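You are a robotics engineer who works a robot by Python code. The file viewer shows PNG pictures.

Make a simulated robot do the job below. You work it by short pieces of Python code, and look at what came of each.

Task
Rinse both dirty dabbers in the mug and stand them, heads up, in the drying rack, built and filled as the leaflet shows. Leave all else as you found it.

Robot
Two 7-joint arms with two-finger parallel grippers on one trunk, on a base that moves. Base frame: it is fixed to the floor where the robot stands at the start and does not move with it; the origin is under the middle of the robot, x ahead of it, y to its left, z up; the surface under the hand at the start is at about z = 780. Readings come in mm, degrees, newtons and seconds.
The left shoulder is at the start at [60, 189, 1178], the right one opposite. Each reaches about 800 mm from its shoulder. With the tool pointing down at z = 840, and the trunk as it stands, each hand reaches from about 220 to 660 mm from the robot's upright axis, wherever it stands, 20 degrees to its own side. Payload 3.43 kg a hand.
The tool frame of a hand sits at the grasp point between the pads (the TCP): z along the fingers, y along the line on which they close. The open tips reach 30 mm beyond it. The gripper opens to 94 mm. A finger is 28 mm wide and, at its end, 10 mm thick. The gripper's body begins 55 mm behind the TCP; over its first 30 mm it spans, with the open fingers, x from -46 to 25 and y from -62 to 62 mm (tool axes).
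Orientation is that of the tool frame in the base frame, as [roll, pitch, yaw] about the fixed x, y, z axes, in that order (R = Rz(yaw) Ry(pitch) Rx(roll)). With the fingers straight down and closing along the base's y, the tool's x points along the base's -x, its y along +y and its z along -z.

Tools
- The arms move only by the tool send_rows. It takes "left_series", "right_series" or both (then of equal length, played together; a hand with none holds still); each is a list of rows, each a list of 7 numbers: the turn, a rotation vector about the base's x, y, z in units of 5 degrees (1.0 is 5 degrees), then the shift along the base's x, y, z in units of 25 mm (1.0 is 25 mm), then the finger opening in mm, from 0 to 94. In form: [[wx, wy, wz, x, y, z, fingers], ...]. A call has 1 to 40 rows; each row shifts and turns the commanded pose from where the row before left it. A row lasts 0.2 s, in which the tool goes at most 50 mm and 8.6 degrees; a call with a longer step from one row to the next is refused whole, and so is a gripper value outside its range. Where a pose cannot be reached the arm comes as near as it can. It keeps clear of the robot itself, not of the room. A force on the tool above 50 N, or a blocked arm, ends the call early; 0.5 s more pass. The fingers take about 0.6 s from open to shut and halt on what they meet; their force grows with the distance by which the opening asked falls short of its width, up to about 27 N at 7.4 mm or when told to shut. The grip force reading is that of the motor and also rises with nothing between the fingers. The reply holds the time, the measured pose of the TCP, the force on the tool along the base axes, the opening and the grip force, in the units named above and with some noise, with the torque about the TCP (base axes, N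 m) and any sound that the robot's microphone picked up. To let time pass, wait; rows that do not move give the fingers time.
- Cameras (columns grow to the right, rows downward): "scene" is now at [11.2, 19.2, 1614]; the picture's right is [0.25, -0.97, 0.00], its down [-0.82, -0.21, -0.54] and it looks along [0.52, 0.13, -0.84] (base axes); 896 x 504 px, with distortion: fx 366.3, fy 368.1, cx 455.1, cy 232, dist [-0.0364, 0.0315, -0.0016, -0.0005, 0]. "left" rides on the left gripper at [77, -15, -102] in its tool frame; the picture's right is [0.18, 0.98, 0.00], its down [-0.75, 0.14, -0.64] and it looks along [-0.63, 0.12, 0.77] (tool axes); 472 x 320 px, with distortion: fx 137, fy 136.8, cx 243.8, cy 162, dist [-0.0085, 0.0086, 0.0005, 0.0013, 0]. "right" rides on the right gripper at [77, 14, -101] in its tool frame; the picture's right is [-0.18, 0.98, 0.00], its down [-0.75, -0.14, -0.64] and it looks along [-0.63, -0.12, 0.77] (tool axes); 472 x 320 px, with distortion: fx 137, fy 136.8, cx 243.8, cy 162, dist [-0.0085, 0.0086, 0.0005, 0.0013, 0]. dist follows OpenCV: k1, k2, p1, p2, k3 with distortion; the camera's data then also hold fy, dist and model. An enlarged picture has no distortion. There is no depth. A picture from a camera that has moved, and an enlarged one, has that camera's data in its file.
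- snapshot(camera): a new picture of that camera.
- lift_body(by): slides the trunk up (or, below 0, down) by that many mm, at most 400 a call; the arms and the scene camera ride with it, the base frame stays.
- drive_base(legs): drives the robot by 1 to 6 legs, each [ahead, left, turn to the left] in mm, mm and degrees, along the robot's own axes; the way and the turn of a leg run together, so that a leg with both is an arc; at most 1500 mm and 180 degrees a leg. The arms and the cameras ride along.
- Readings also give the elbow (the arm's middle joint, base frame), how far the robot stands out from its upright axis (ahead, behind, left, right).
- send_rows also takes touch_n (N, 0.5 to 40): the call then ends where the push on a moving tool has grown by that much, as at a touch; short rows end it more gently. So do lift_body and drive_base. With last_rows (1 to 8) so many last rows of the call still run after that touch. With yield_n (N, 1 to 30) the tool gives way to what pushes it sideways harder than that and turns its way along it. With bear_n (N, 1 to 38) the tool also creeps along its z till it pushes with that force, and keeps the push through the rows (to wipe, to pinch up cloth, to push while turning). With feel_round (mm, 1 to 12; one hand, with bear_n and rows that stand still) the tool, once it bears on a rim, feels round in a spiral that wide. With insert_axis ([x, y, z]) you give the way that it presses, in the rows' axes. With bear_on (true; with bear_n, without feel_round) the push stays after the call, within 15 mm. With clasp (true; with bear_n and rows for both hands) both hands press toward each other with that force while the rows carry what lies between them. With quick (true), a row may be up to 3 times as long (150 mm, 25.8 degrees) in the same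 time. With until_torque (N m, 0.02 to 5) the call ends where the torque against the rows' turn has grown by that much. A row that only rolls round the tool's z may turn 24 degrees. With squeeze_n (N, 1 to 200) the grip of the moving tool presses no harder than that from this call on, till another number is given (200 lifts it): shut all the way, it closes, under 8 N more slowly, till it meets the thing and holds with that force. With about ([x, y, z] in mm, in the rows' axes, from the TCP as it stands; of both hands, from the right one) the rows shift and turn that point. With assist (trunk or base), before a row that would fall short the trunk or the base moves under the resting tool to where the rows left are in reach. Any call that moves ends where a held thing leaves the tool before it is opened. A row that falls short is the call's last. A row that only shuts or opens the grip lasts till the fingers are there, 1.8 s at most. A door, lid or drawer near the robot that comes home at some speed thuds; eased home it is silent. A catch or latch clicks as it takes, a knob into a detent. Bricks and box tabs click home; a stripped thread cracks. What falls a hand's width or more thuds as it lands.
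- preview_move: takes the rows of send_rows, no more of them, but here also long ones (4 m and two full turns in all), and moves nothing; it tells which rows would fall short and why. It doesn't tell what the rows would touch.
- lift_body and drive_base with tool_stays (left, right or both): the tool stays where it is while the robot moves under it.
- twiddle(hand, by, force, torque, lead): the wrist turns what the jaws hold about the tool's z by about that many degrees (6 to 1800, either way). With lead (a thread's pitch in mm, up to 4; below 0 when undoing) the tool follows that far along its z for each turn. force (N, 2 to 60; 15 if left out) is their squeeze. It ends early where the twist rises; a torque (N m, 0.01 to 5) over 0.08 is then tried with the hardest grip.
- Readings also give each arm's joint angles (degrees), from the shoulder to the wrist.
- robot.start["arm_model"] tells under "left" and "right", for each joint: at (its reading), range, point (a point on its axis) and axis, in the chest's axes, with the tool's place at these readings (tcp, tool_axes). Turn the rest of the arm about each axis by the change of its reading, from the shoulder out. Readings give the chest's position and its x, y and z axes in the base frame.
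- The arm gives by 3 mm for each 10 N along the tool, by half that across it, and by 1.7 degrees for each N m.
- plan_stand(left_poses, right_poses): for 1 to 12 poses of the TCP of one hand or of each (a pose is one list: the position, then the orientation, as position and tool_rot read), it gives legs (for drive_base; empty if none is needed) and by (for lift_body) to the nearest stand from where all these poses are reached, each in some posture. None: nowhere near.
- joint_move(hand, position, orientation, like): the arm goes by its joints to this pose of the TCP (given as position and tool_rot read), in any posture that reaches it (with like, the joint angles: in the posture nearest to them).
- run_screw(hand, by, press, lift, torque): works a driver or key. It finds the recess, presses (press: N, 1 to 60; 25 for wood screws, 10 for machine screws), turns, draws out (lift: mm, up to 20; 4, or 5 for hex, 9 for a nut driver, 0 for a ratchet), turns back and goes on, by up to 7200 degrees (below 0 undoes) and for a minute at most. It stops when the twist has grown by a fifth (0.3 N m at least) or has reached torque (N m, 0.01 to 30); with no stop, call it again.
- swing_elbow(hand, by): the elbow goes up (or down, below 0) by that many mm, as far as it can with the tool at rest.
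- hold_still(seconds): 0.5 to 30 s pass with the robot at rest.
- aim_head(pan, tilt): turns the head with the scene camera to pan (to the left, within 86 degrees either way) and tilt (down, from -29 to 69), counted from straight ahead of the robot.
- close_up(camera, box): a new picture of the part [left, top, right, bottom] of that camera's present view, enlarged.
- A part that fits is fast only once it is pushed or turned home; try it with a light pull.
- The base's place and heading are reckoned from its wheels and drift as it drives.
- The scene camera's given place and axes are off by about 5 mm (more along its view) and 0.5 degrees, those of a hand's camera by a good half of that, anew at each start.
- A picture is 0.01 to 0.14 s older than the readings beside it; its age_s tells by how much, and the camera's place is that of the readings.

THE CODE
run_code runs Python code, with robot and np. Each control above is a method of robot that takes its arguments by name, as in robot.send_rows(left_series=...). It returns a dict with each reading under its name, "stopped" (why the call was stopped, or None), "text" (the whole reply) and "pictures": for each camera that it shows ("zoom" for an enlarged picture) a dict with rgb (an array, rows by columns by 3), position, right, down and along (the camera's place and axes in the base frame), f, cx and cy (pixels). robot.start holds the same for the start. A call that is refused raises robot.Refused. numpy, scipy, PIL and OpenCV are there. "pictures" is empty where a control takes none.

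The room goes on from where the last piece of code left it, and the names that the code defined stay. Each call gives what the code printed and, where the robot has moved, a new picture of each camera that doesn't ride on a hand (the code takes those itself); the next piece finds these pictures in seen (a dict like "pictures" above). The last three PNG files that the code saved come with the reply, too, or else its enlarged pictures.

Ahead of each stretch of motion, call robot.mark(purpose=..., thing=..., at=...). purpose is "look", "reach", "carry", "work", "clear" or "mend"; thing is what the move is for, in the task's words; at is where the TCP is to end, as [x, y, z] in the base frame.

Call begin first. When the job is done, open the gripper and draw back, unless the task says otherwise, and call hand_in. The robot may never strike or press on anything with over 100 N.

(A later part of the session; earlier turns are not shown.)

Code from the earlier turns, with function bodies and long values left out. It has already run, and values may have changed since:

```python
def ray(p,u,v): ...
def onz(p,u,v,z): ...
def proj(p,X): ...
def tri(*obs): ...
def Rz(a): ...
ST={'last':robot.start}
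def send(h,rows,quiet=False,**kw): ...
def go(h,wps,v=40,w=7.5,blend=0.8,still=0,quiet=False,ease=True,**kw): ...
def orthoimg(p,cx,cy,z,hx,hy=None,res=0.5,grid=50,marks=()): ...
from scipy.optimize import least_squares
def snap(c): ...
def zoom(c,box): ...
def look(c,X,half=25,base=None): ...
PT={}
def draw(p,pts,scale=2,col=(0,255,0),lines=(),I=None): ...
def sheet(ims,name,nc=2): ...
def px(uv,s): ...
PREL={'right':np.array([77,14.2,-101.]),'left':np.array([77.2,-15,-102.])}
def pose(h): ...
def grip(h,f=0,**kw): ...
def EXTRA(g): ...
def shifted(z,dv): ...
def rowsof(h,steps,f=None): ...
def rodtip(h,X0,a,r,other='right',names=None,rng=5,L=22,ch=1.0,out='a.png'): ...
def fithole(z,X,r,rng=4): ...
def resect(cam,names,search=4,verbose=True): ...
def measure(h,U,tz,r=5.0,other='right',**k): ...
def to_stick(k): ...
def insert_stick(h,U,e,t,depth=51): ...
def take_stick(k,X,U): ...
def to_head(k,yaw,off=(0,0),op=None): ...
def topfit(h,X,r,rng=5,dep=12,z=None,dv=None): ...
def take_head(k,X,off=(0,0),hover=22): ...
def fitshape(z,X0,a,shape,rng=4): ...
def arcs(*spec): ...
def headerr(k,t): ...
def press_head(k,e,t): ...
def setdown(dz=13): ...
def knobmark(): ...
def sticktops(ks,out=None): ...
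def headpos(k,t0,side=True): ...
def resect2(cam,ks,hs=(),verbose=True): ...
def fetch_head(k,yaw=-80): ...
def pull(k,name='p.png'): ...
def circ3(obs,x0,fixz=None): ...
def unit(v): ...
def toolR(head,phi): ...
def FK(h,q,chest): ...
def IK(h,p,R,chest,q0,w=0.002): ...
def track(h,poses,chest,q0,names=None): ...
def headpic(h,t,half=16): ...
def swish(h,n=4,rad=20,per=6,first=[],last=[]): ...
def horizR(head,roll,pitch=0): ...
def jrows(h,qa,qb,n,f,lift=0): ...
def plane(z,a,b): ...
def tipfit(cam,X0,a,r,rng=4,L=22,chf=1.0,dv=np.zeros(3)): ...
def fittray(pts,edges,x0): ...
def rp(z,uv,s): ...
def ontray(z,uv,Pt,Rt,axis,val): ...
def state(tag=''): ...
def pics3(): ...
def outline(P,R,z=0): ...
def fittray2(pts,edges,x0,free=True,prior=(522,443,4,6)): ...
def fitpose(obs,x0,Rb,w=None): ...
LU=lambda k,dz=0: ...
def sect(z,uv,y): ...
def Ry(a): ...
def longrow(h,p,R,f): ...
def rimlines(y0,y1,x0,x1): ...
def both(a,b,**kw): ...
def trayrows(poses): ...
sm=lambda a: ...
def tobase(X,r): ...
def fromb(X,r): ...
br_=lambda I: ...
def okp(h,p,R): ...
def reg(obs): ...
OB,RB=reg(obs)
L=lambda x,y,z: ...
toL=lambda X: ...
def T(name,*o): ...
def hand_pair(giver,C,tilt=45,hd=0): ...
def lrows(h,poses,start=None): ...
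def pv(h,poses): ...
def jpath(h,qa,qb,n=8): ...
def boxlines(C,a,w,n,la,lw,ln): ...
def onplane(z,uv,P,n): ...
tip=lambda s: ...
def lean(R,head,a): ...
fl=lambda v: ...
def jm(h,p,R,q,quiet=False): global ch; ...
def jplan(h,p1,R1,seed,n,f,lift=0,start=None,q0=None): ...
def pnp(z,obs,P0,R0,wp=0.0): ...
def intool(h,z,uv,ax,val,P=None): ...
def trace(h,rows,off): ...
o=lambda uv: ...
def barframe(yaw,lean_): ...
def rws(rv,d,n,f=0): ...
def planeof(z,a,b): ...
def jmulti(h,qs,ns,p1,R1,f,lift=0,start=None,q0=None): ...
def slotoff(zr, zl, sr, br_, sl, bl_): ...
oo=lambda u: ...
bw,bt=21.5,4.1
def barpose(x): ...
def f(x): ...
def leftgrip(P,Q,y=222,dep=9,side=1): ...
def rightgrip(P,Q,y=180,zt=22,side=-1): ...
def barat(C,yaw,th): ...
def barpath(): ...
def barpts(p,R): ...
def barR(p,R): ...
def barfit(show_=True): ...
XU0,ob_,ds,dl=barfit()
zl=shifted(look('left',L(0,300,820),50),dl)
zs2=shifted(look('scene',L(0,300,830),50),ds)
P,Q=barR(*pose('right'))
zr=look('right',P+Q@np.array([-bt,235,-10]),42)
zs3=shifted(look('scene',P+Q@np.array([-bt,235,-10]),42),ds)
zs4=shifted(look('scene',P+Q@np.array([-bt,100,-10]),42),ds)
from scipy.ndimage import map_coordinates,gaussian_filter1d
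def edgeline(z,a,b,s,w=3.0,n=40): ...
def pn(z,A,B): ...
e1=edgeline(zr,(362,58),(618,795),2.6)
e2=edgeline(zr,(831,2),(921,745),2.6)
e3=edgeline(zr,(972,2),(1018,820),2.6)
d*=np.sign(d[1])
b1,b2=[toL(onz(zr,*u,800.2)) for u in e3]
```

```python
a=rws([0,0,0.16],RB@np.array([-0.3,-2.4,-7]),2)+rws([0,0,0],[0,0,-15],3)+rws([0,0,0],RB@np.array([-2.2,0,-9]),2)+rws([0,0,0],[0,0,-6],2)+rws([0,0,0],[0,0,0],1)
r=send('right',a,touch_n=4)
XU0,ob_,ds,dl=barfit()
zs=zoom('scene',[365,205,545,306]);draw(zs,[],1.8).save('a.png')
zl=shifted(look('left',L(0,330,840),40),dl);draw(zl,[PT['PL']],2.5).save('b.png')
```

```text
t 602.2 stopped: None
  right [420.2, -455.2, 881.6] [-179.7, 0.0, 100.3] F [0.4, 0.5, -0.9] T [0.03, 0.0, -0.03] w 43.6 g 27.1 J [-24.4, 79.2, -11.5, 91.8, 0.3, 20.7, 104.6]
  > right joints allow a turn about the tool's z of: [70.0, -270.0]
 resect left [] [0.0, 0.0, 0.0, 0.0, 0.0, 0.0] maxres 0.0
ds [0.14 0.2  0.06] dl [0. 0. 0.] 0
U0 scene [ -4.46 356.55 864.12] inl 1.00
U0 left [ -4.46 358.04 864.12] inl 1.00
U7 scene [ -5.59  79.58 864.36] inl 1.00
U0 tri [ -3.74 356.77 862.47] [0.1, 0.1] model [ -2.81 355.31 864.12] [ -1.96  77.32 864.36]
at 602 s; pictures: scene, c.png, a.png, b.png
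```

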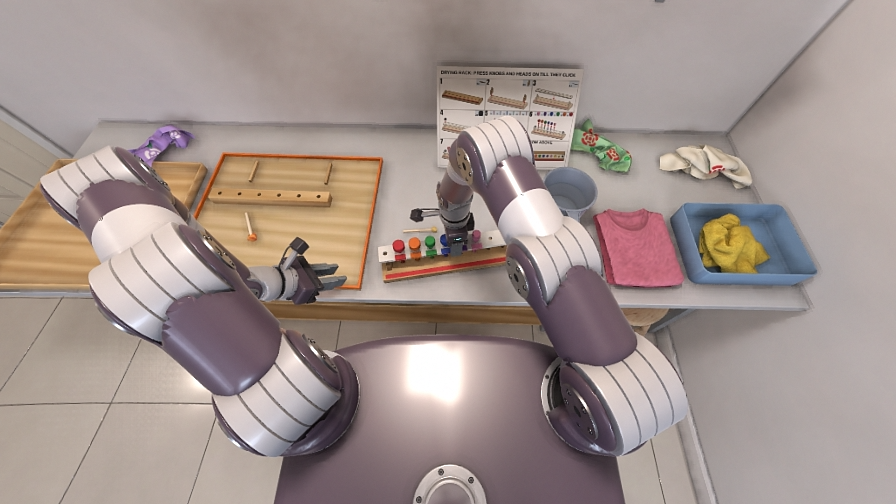

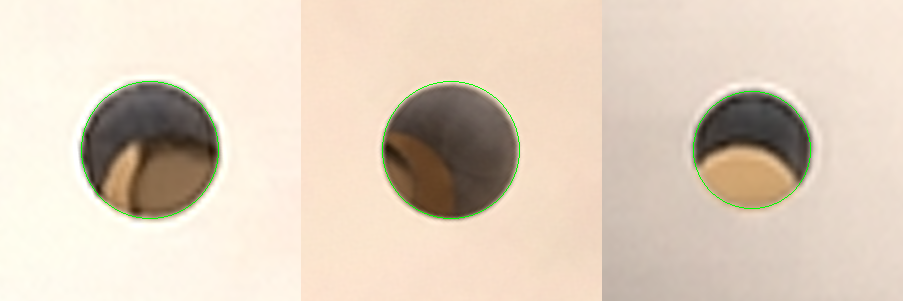

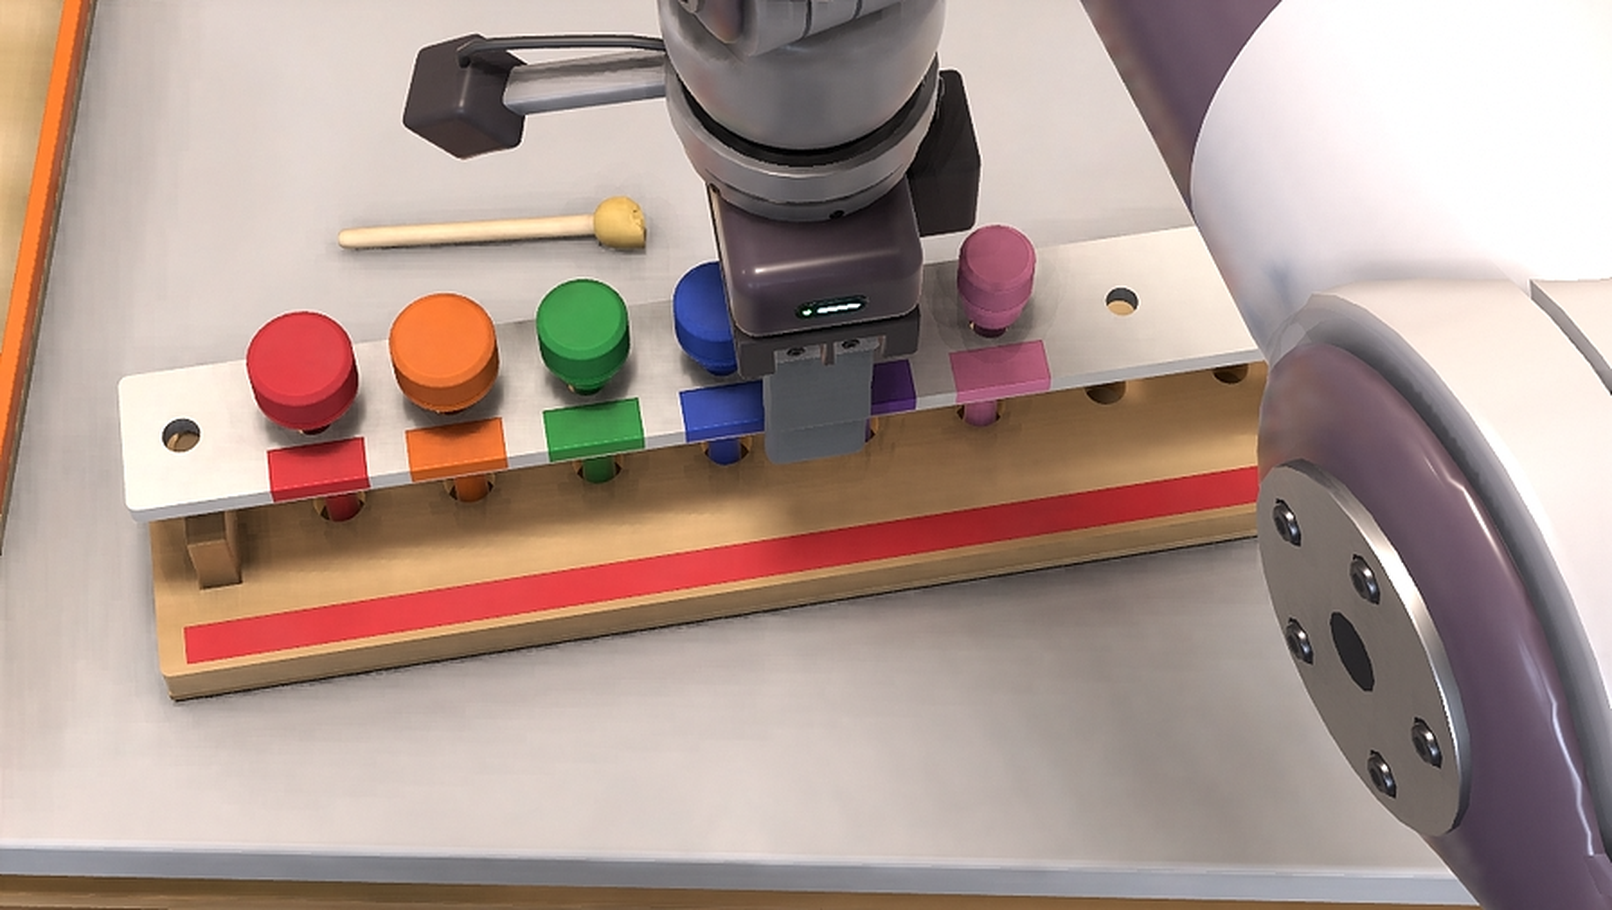

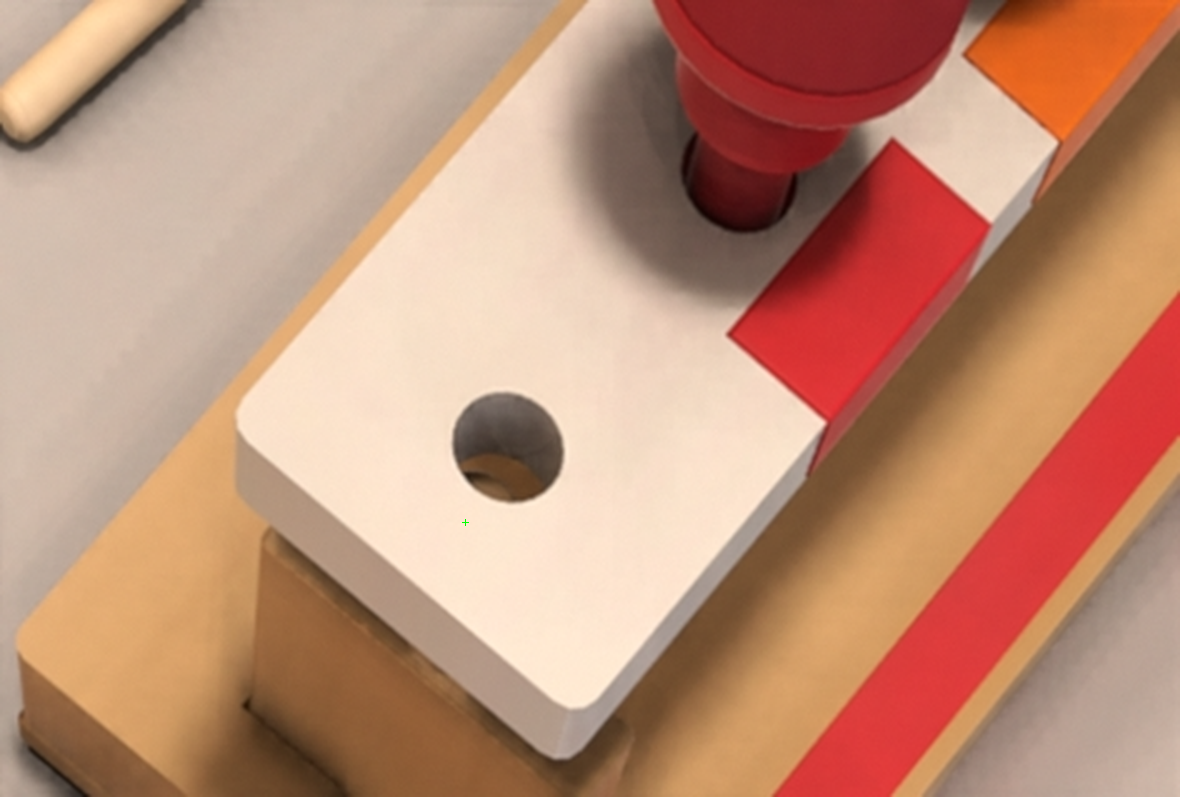

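```python
dl0=np.array([0.11,1.42,0.27])
(z1,u1,v1),(z2,u2,v2)=ob_['U0']
X,e=tri((z1,u1,v1),(shifted(z2,dl0),u2,v2));print('U0',toL(X),e)
z7,u7,v7=ob_['U7'][0]
for dz in (0,-0.9,-2): print(dz,toL(onz(z7,u7,v7,X[2]+dz)))
zr=look('right',barR(*pose('right'))[0]+barR(*pose('right'))[1]@np.array([-bt,235,-10]),42);draw(zr,[],2.6).save('a.png')
```

```text
U0 [ -2.86 356.94 861.01] [0.0, 0.0]
0 [ -3.82  78.89 861.01]
-0.9 [ -3.35  78.7  860.11]
-2 [ -2.77  78.47 859.01]
at 602 s; pictures: a.png
```

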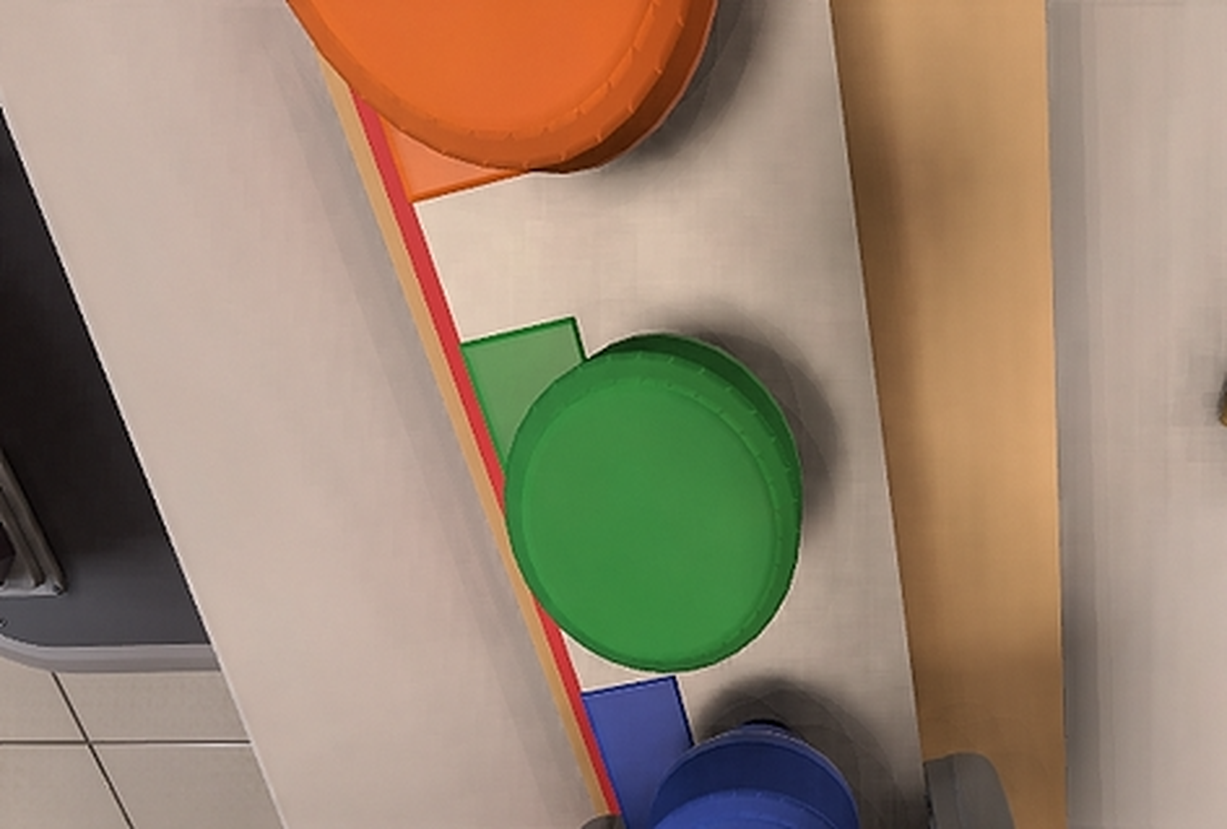

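```python
def barcheck():
    XU0,ob_,ds,dl=barfit()
    (z1,u1,v1),(z2,u2,v2)=ob_['U0']
    X,e=tri((z1,u1,v1),(shifted(z2,dl0-dl),u2,v2));z7,u7,v7=ob_['U7'][0];Y=onz(z7,u7,v7,X[2]-0.7);a_,b_=toL(X),toL(Y);U9=b_+(b_-a_)*78/278;print('>> U0',a_,'U7',b_,'U9',U9);return a_,U9
r=send('right',rws([0,0,0.18],RB@np.array([2.3,-1.0,-1.5]),1)+rws([0,0,0],[0,0,0],2))
u0,u9=barcheck()
```

```text
t 603.2 stopped: None
  right [421.8, -455.4, 882.0] [-179.7, -0.1, 100.4] F [0.2, -1.0, -1.3] T [0.02, -0.01, 0.03] w 43.6 g 26.7 J [-24.1, 79.4, -11.6, 91.3, 0.3, 21.0, 104.2]
  > right joints allow a turn about the tool's z of: [70.0, -270.0]
 resect left [] [0.0, 0.0, 0.0, 0.0, 0.0, 0.0] maxres 0.0
ds [0.1  0.16 0.05] dl [0. 0. 0.] 0
U0 scene [ -2.63 354.7  865.18] inl 1.00
U0 left [ -2.23 357.37 865.18] inl 1.00
U7 scene [ -3.5   78.14 865.16] inl 1.00
U0 tri [ -1.06 355.08 862.1 ] [0.1, 0.1] model [ -0.07 352.55 865.18] [  0.65  74.55 865.16]
>> U0 [ -0.17 355.24 860.65] U7 [ -0.74  77.06 859.95] U9 [ -0.9   -1.   859.75]
at 603 s; pictures: scene, c.png
```

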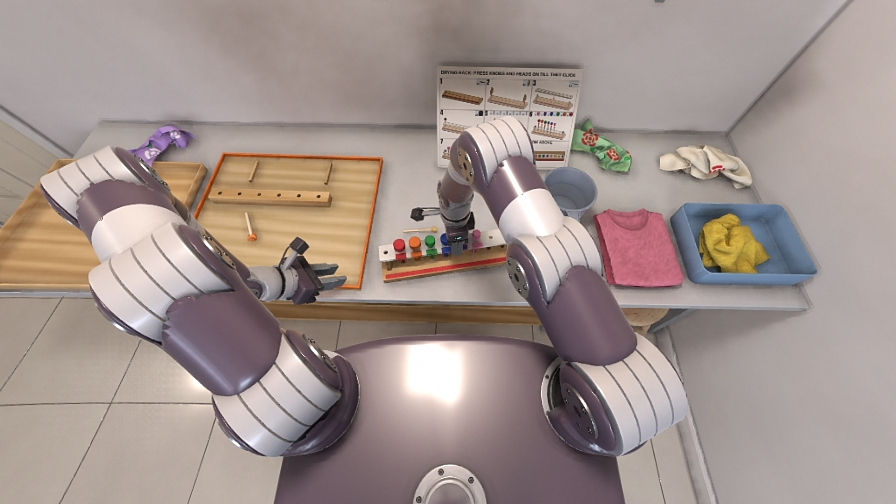

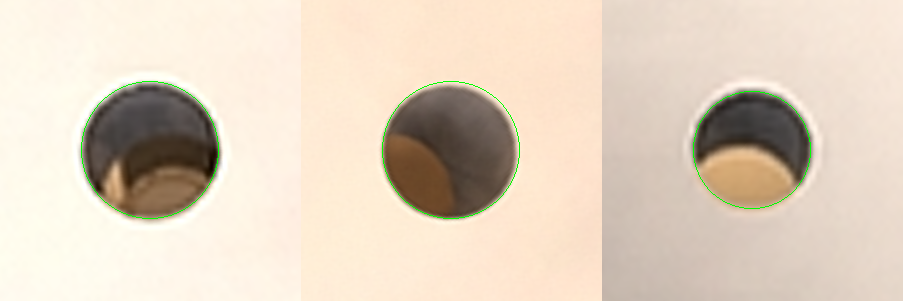

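```python
r=send('right',rws([0,0,0.15],RB@np.array([0,0.5,-2]),1)+rws([0,0,0],[0,0,-6.5],3)+rws([0,0,0],[0,0,0],1),touch_n=2.5)
u0,u9=barcheck()
zr=look('right',barR(*pose('right'))[0]+barR(*pose('right'))[1]@np.array([-bt,235,-10]),42);draw(zr,[],2.6).save('a.png')
```

```text
t 604.4 stopped: None
  right [422.5, -455.5, 873.1] [-179.7, -0.1, 100.4] F [0.2, 0.3, 0.4] T [-0.02, -0.01, 0.04] w 43.6 g 27.2 J [-24.2, 80.8, -11.3, 90.0, 0.3, 20.7, 104.2]
  > right joints allow a turn about the tool's z of: [70.0, -270.0]
 resect scene [] [0.0, 0.0, 0.0, 0.0, 0.0, 0.0] maxres 0.0
 resect left [] [0.0, 0.0, 0.0, 0.0, 0.0, 0.0] maxres 0.0
ds [0. 0. 0.] dl [0. 0. 0.] 0
U0 scene [ -3.19 354.8  855.58] inl 1.00
U0 left [ -2.66 357.02 855.58] inl 1.00
U7 scene [ -3.76  78.01 855.56] inl 1.00
U0 tri [ -1.74 355.12 852.84] [0.0, 0.0] model [ -0.23 353.1  855.58] [  0.43  75.1  855.56]
>> U0 [ -0.85 355.29 851.33] U7 [ -1.17  76.99 850.63] U9 [ -1.27  -1.09 850.43]
at 604 s; pictures: scene, c.png, a.png
```

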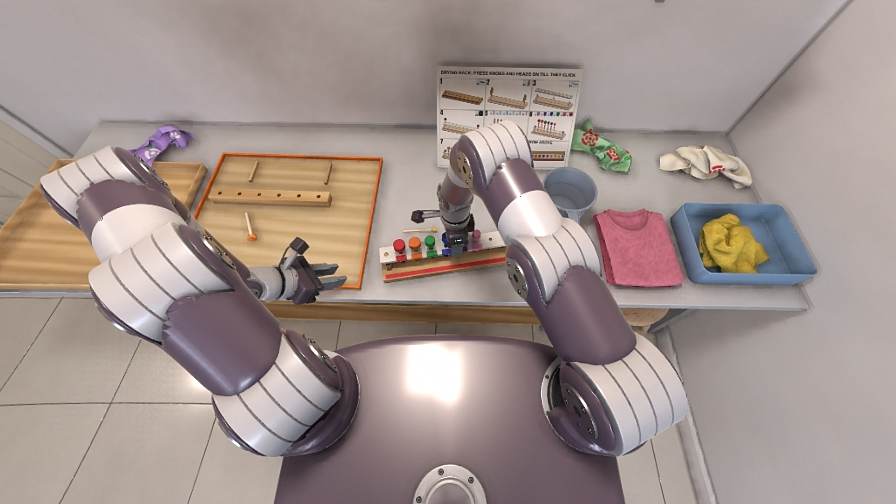

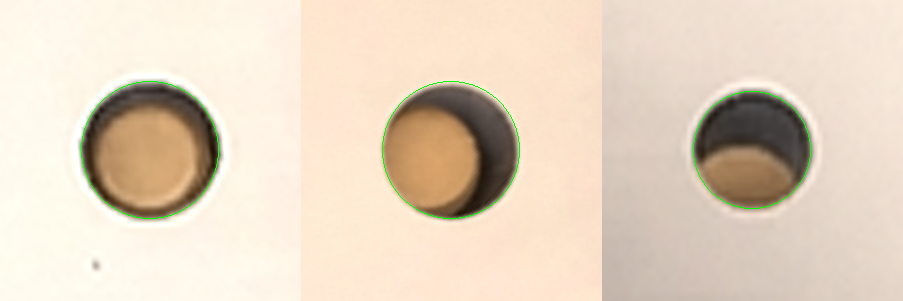

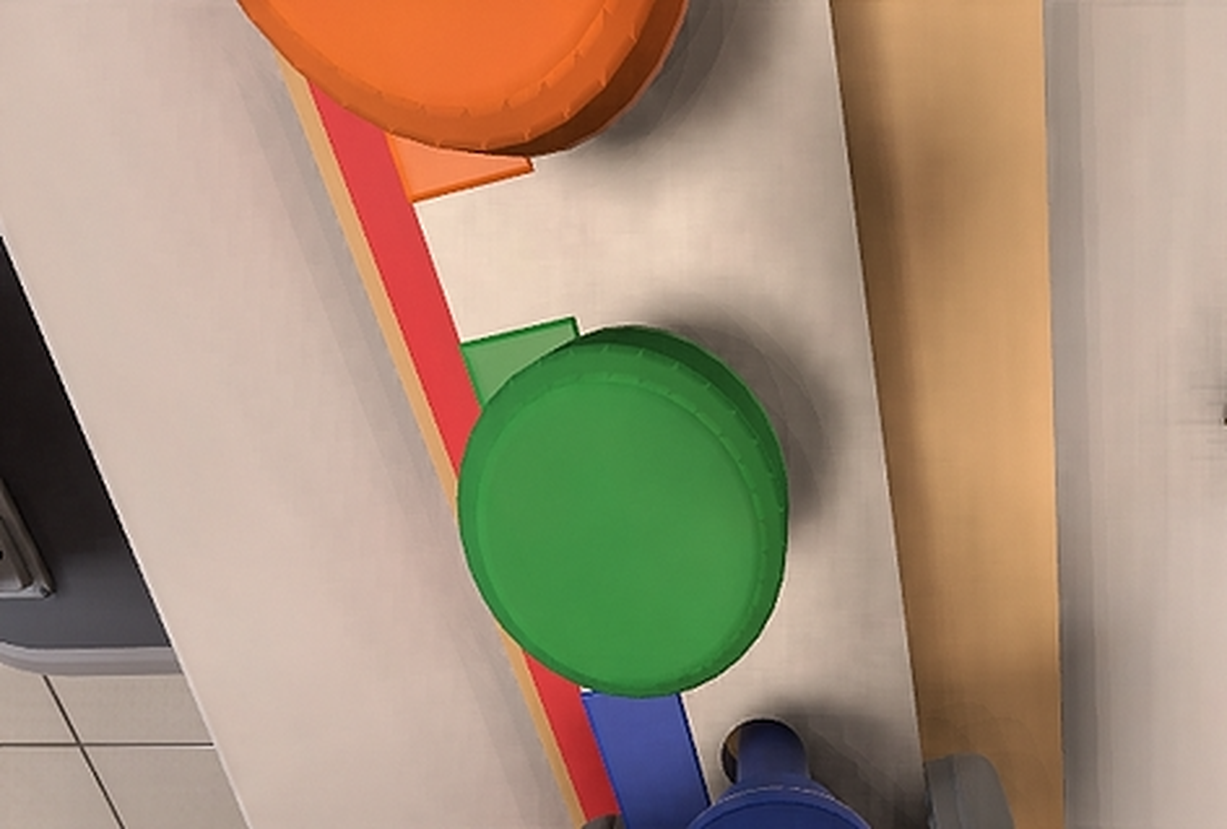

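```python
r=send('right',rws([0,0,0],[0,0,-16],5),touch_n=4)
print(toL(barR(*pose('right'))[0]))
zs=zoom('scene',[365,205,545,306]);draw(zs,[],1.8).save('a.png')
```

```text
t 606.1 stopped: stopped in row 5 (right hand): the force on the tool changed by as much as was asked; the commanded pose now lies on the row's line, as far along as the tool got
  right [422.5, -455.6, 859.8] [-179.7, 0.0, 100.3] F [0.8, 0.8, -0.4] T [0.14, 0.0, -0.06] w 43.6 g 26.7 J [-24.2, 82.8, -11.0, 87.9, 0.2, 20.4, 104.4]
  > right joints allow a turn about the tool's z of: [70.0, -270.0]
  > stopped in row 5 (right hand): the force on the tool changed by as much as was asked; the commanded pose now lies on the row's line, as far along as the tool got
[  0.6   -3.98 839.68]
at 607 s; pictures: scene, a.png
```

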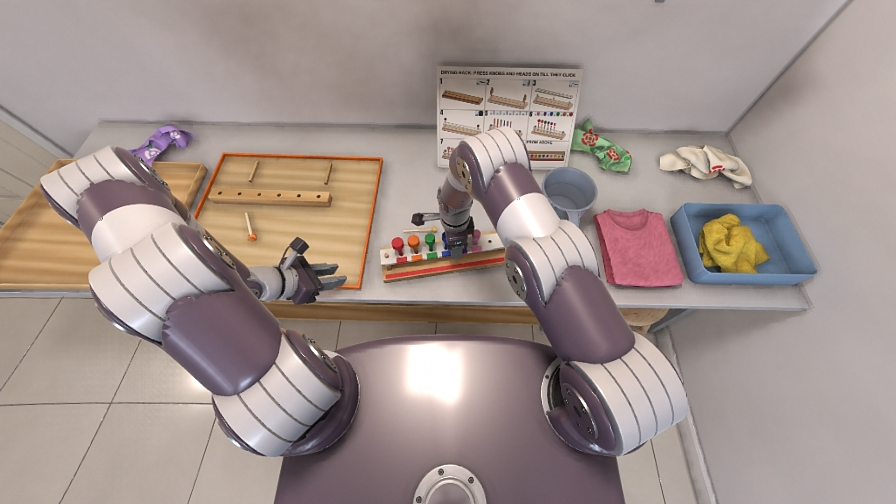

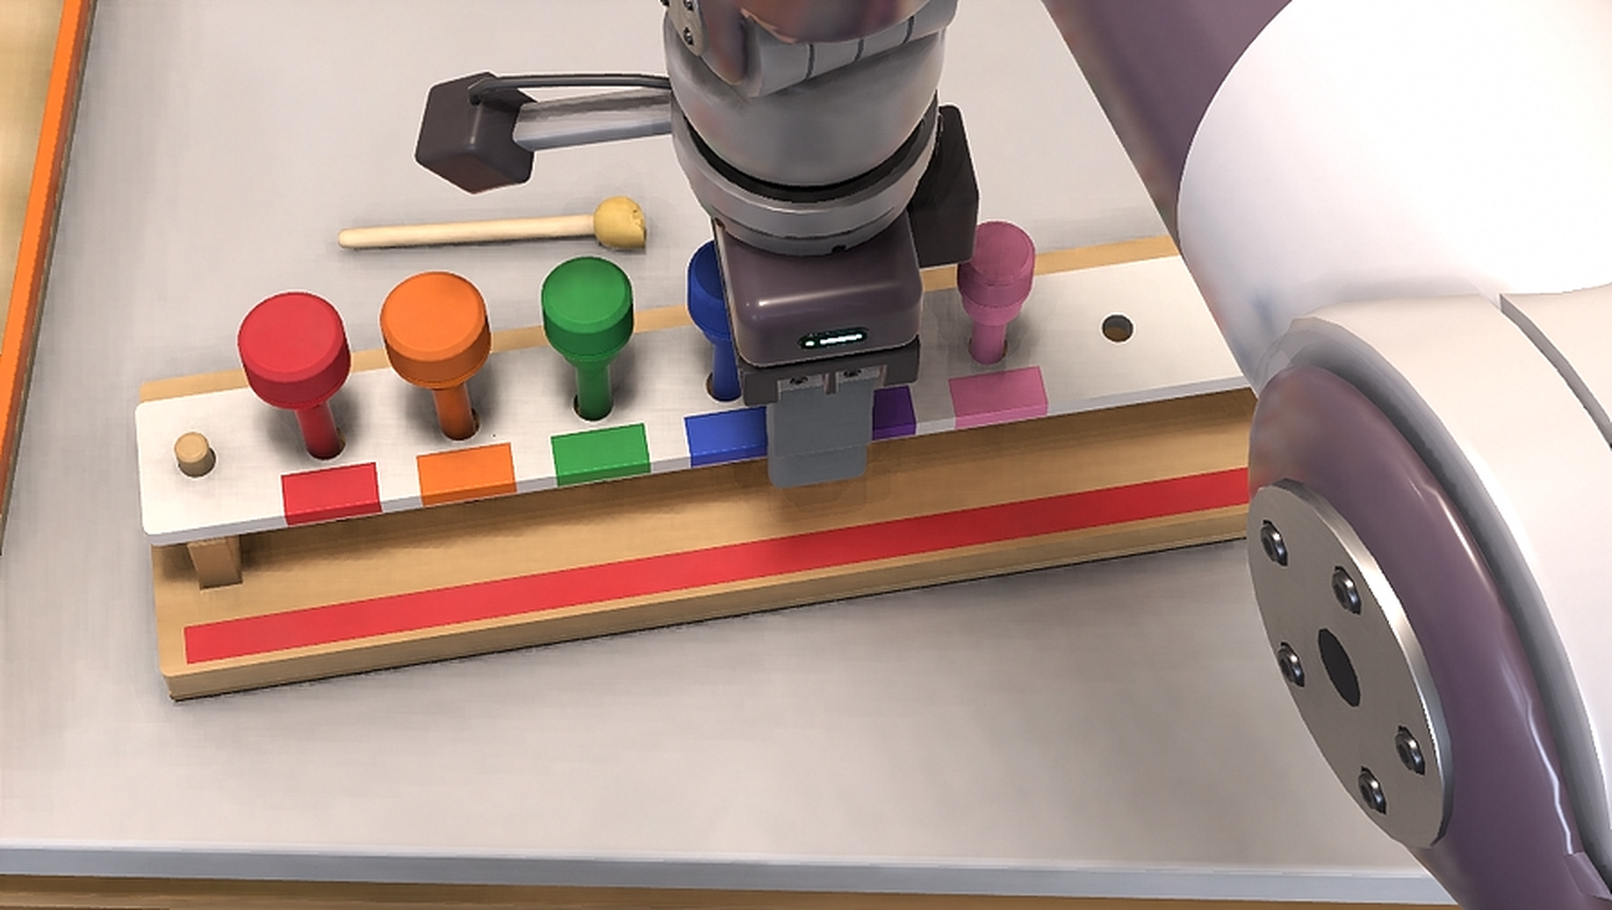

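```python
KN=L(-100,-35,791);Rk=toolR(-101,17)
robot.mark(purpose='mend',thing='right knob',at=fl(KN+[0,5,28]))
r=send('right',[[0,0,0,0,0,0,60.]]+rowsof('right',[([0,0,30],1),([-4,-3,48],1),([-25,-15,22],1)],60));ch=np.array(r['chest position'])
hov=KN+[0,10,25]-Rk[:,2]*75
q,e=IK('right',hov,Rk,ch,np.array([5,60,0,110,-60,20,-50.]));print(q,e,hov)
qa=np.array(r['right_joint angles'])
for s_ in np.linspace(0,1,9):
    P,Q,_=FK('right',qa+(q-qa)*s_,ch);print(np.round(toL(P+Q[:,2]*30)),np.round(Q[:,2],2))
```

```text
t 608.8 stopped: None
  right [395.6, -474.0, 960.3] [-179.9, 0.0, 100.3] F [0.1, 0.2, -0.6] T [0.01, -0.01, -0.01] w 59.6 g 0.0 J [-23.4, 63.0, -9.3, 106.7, 0.2, 19.5, 103.6]
  > right joints allow a turn about the tool's z of: [70.0, -270.0]
[ -8.73  66.69   5.73 102.17 -55.5   19.55 -15.55] 0.00016799555202784086 [ 366.27 -647.41  887.72]
[-33. 155. 932.] [ 0.  0. -1.]
[-39. 131. 921.] [-0.01 -0.05 -1.  ]
[-46. 107. 911.] [-0.02 -0.09 -1.  ]
[-53.  84. 902.] [-0.03 -0.13 -0.99]
[-61.  63. 893.] [-0.04 -0.17 -0.98]
[-68.  42. 884.] [-0.04 -0.21 -0.98]
[-76.  22. 876.] [-0.05 -0.24 -0.97]
[-85.   4. 867.] [-0.05 -0.26 -0.96]
[-93. -13. 859.] [-0.06 -0.29 -0.96]
at 609 s; pictures: scene
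```

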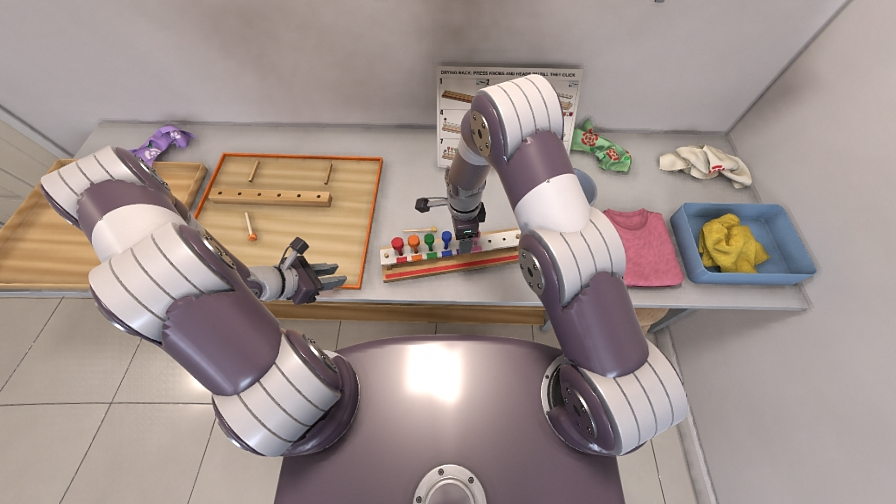

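```python
a=jplan('right',hov,Rk,q,22,42,lift=12)
t=robot.preview_move(right_series=a)['text'];print(t[:300])
if 'every row' in t:
    r=send('right',a);ch=np.array(r['chest position'])
    br=snap('right');zr=look('right',KN,28,br);zs=look('scene',L(-60,0,810),70)
    sheet([draw(br,[],2),draw(zr,[KN],2)],'a.png');draw(zs,[],1.5).save('b.png')
```

```text
right to [-9.0, 67.0, 6.0, 102.0, -55.0, 20.0, -16.0] err 0.0 max step 10 7.8 min z 888
every row is in reach
t 613.8 stopped: None
  right [366.0, -646.8, 886.8] [180.0, -16.9, -100.8] F [-0.7, -0.3, -0.2] T [0.0, 0.03, 0.03] w 42.3 g 0.1 J [-8.0, 69.5, -0.3, 107.1, -60.0, 18.4, -11.0]
  > right joints allow a turn about the tool's z of: [190.0, -160.0]
at 614 s; pictures: scene, a.png, b.png
```

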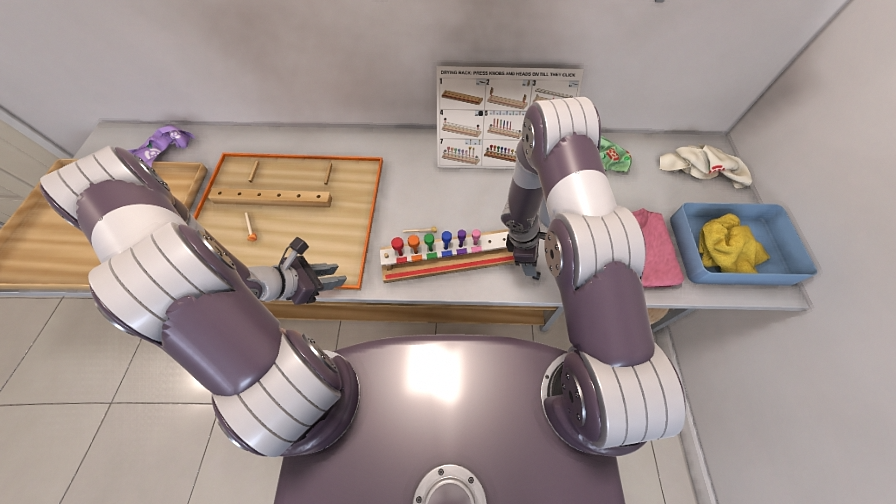

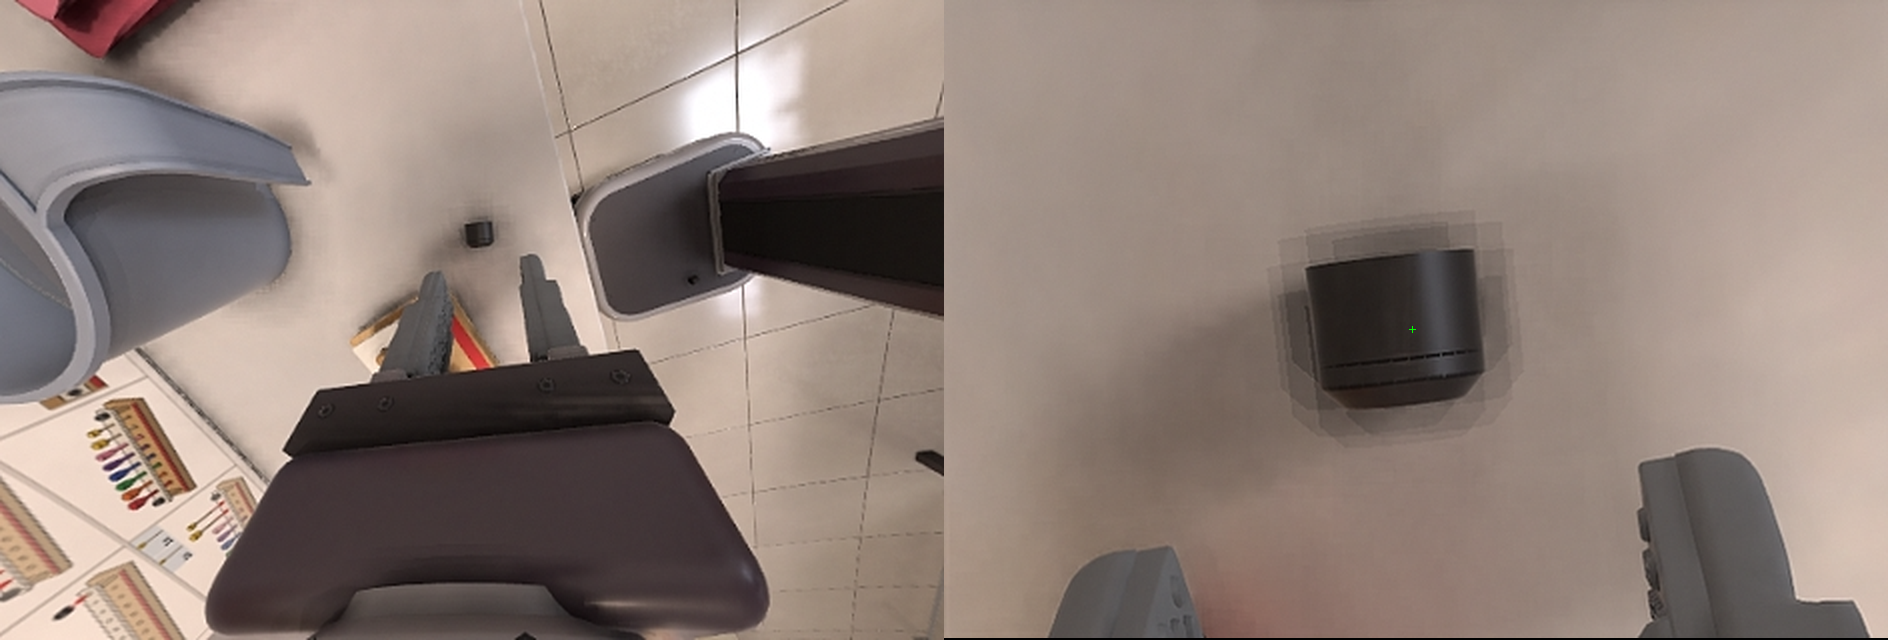

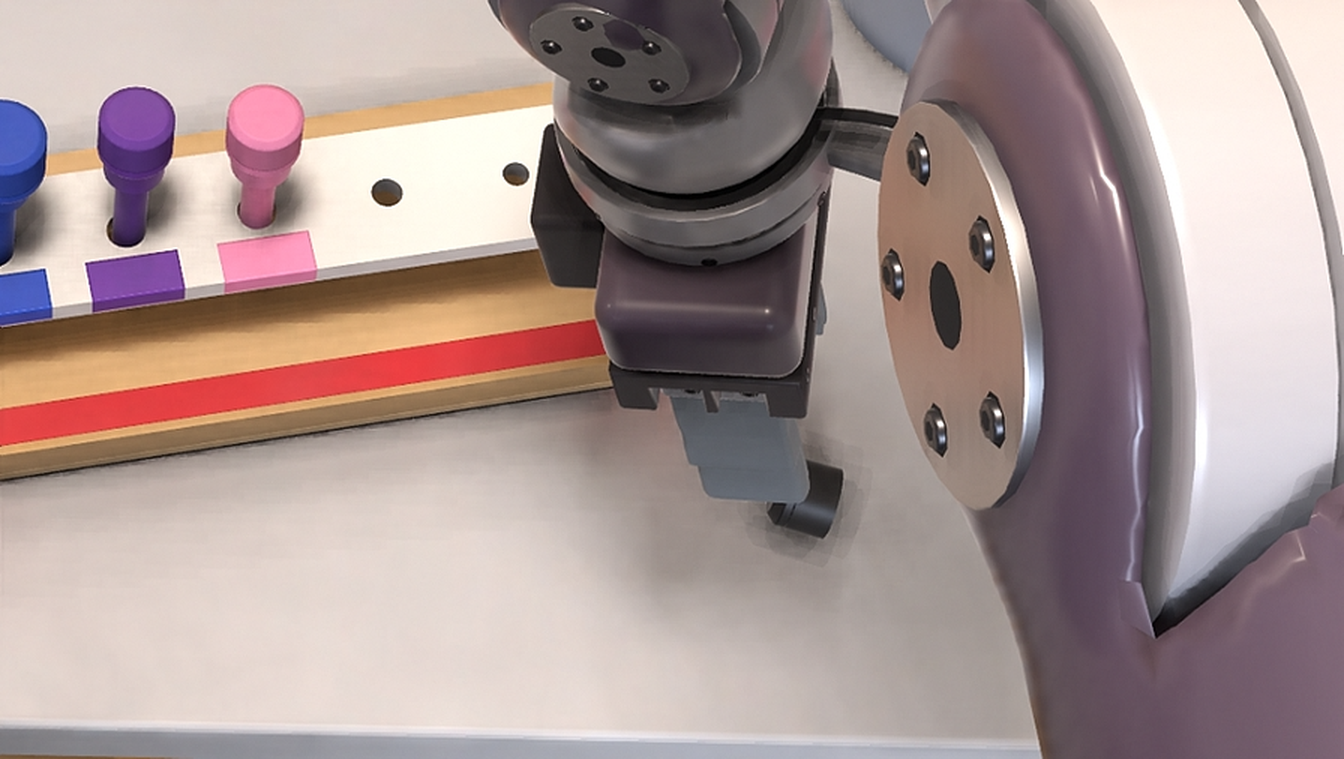

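```python
pts=[onz(zr,*px(oo(u),2),791) for u in [(1306,267),(1474,249),(1322,388),(1484,372),(1350,408),(1462,398)]];print(np.array(pts))
S0=(pts[0]+pts[1])/2;S1=(pts[2]+pts[3])/2;S2=(pts[4]+pts[5])/2
w=pts[1]-pts[0]+pts[3]-pts[2];ak=unit(np.cross([0,0,1],w));ak*=np.sign(ak@(S1-S0))
print('dia',np.linalg.norm(w)/2,'len',np.linalg.norm(S1-S0),np.linalg.norm(S2-S0),'heading',np.degrees(np.arctan2(ak[1],ak[0])),np.degrees(np.arctan2(*(S1-S0)[1::-1])))
def knobgrip(S0,ak,zfloor,phi=17,short=1.5,gap=0.8):
    R=toolR(np.degrees(np.arctan2(-ak[1],-ak[0])),phi)
    up=S0+ak*short;up[2]=zfloor+gap+28*np.sin(np.radians(phi))
    return up-R[:,0]*14-R[:,2]*30,R
hk=(np.degrees(np.arctan2(ak[1],ak[0]))*2+np.degrees(np.arctan2(*(S1-S0)[1::-1])))/3;ak=Rz(hk)@np.array([1.,0,0])
pk,Rk=knobgrip(S0,ak,780);print(pk)
r=go('right',[(pk-Rk[:,2]*22+[0,0,4],Rk,36),(pk+[0,0,7],Rk,34)],25,5,0.5)
p,R=pose('right');zr=look('right',S0,28);draw(zr,[],2).save('a.png');print(R.T@(S0-p),R.T@(S1-p))
```

```text
[[ 372.02 -690.96  791.  ]
 [ 351.12 -685.19  791.  ]
 [ 375.96 -676.4   791.  ]
 [ 355.27 -670.67  791.  ]
 [ 373.47 -672.72  791.  ]
 [ 359.15 -668.62  791.  ]]
dia 21.57267283232199 len 15.095221728187925 18.0418786813851 heading 74.53980103147047 74.45844646897835
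[ 367.89 -665.28  813.58]
t 615.1 stopped: None
  right [366.7, -664.8, 820.7] [-180.0, -17.1, -105.5] F [0.2, 0.9, -0.1] T [0.0, 0.03, -0.01] w 34.1 g 0.0 J [-5.0, 80.6, 1.3, 95.6, -61.9, 18.1, -7.2]
  > right joints allow a turn about the tool's z of: [210.0, -160.0]
[13.78 -0.66 35.86] [-0.65 -0.69 31.42]
at 615 s; pictures: scene, a.png
```

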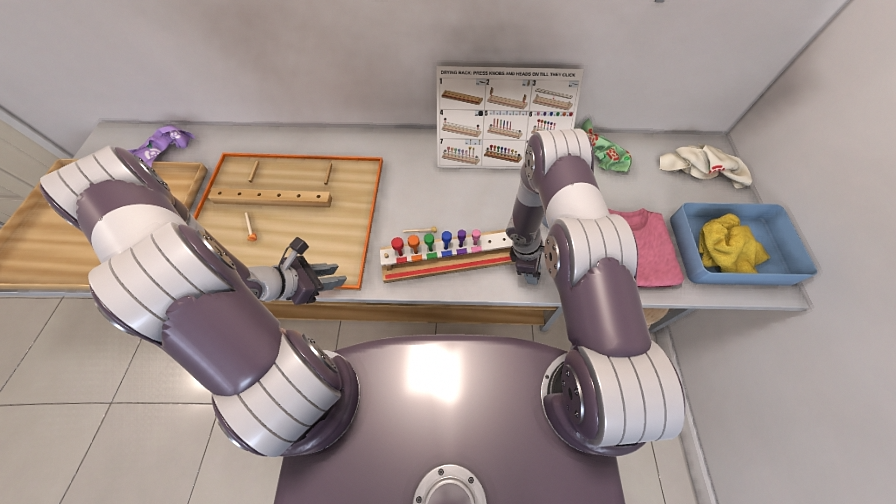

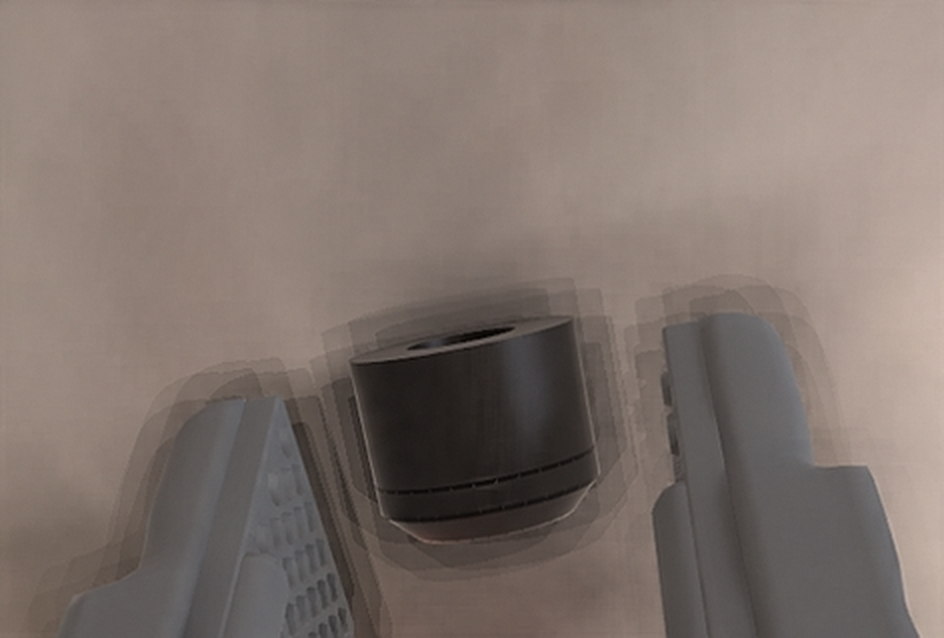

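```python
r=send('right',rws([0,0,0],R[:,1]*-0.6+[0,0,-9.5],3,30),touch_n=2)
if r['stopped']: send('right',rws([0,0,0],[0,0,0.5],1,30),quiet=True)
r=grip('right',0,squeeze_n=200)
if 19<r['right_width']<23: r=send('right',rws([0,0,0],[0,0,35],2))
p,R=pose('right');zr=look('right',p+R@np.array([10,0,27]),24);draw(zr,[],2).save('a.png')
```

```text
t 616.5 stopped: stopped in row 3 (right hand): the force on the tool changed by as much as was asked; the commanded pose now lies on the row's line, as far along as the tool got
  right [367.3, -666.3, 812.4] [-180.0, -17.1, -105.6] F [-0.8, -0.5, 1.3] T [0.04, 0.0, -0.01] w 30.6 g 0.2 J [-4.9, 81.9, 1.3, 94.2, -61.8, 18.1, -7.4]
  > right joints allow a turn about the tool's z of: [210.0, -160.0]
  > stopped in row 3 (right hand): the force on the tool changed by as much as was asked; the commanded pose now lies on the row's line, as far along as the tool got
t 617.3 stopped: None
  right [367.4, -666.5, 812.8] [179.9, -17.2, -105.5] F [-0.7, -0.3, 1.0] T [0.01, -0.04, -0.01] w 20.7 g 26.7 J [-4.8, 81.9, 1.2, 94.3, -61.5, 18.2, -7.7]
  > right joints allow a turn about the tool's z of: [210.0, -160.0]
t 618.2 stopped: None
  right [366.0, -665.6, 851.2] [179.9, -17.2, -105.5] F [-0.7, 0.3, 0.9] T [0.0, 0.01, 0.01] w 20.7 g 27.8 J [-5.0, 75.5, 1.4, 99.9, -59.8, 18.6, -9.4]
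  > right joints allow a turn about the tool's z of: [210.0, -160.0]
at 618 s; pictures: scene, a.png
```

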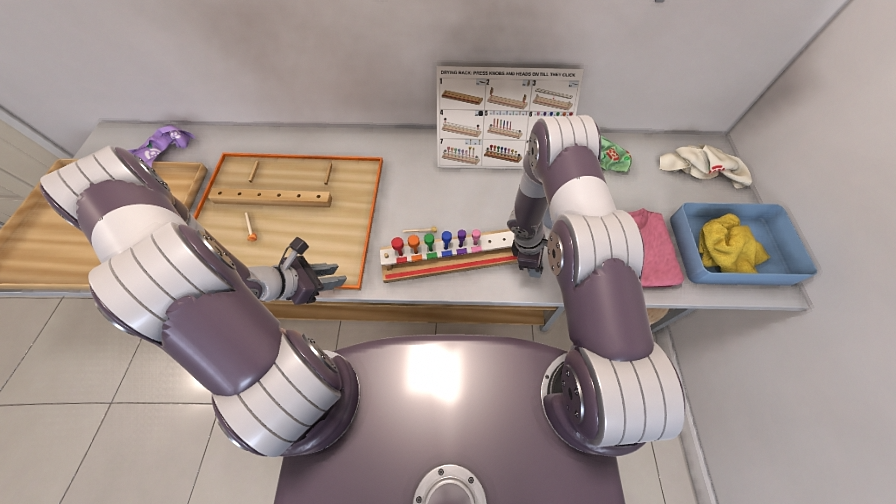

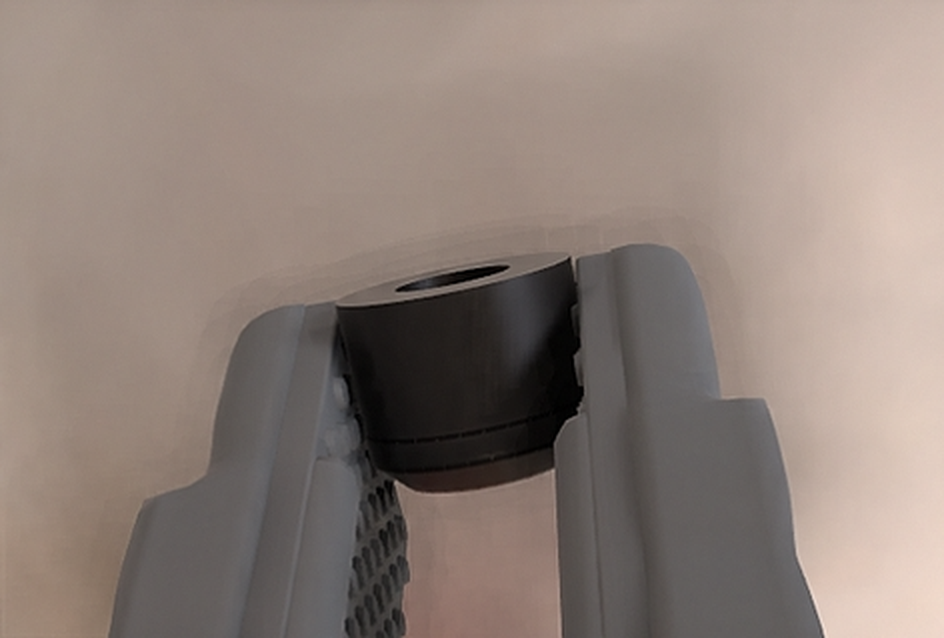

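```python
def circ(C,n,r,k=40):
    a=unit(np.cross(n,[0.3,0.2,0.9]));b=np.cross(n,a);t=np.linspace(0,2*np.pi,k);return C+r*(np.outer(np.cos(t),a)+np.outer(np.sin(t),b))
ph=np.radians(17.2);upv=np.array([np.sin(ph),0,-np.cos(ph)]);axk=np.array([-np.cos(ph),0,-np.sin(ph)])   # socket->top in tool axes
X=onplane(zr,px((453.5,279),2),p+R@(np.array([-14,0,30])+upv*10.3),R@upv);tk=R.T@(X-p);print(tk,'corner beyond socket',(tk-np.array([14,0,30]))@axk)
draw(zr,[X],2.5,lines=[circ(X,R@axk,10.8),circ(X,R@axk,5.2),circ(X+R@axk*15.1,R@axk,10.8)]).save('a.png')
Rp=toolR(188,-72.8);print(Rp@axk)
pp=PT['PR']+[0,0,12]-Rp@tk
qq,e=IK('right',pp,Rp,ch,np.array([3,60,10,110,0,-55,0.]));print(np.round(qq),e,pp)
b=jmulti('right',[[-2,62,3,108,-30,0,-10],qq],[6,13],pp,Rp,0,lift=18);print(robot.preview_move(right_series=b)['text'][:300]);trace('right',b,tk);trace('right',b,PREL['right'])
```

```text
[14.86 -0.   28.15] corner beyond socket -0.27018272795645587
[0. 0. 1.]
[  3.  85.  22.  97. -11. -96.  -5.] 9.208998119153189e-05 [ 431.83 -630.25  883.55]
right to [3.0, 85.0, 22.0, 97.0, -11.0, -96.0, -5.0] err 0.0 max step 19 7.1 min z 857
every row is in reach
[-99. -37. 833.] [-94. -26. 845.] [-86. -17. 857.] [-76.  -9. 871.] [-65.  -4. 885.] [-53.  -0. 900.] [-41.  11. 886.] [-30.  20. 874.] [-19.  27. 865.] [-10.  32. 858.] [ -1.  34. 853.] [  6.  34. 850.] [ 11.  32. 848.] [ 14.  28. 848.] [ 14.  23. 850.] [ 12.  16. 853.] [  8.   8. 858.] [  3.   2. 861.] [ -0.  -0. 861.] 
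[-125.  -52.  974.] [-128.  -46.  983.] [-130.  -39.  993.] [-131.  -32. 1002.] [-130.  -26. 1011.] [-128.  -20. 1021.] [-127.  -13.  999.] [-127.   -6.  978.] [-126.    1.  958.] [-125.    6.  940.] [-125.   11.  923.] [-125.   15.  907.] [-125.   19.  893.] [-126.   21.  880.] [-128.   22.  869.] [-131.   22.  859.] [-136.   21.  850.] [-139.   20.  844.] [-141.   19.  840.]
at 618 s; pictures: scene, a.png
```

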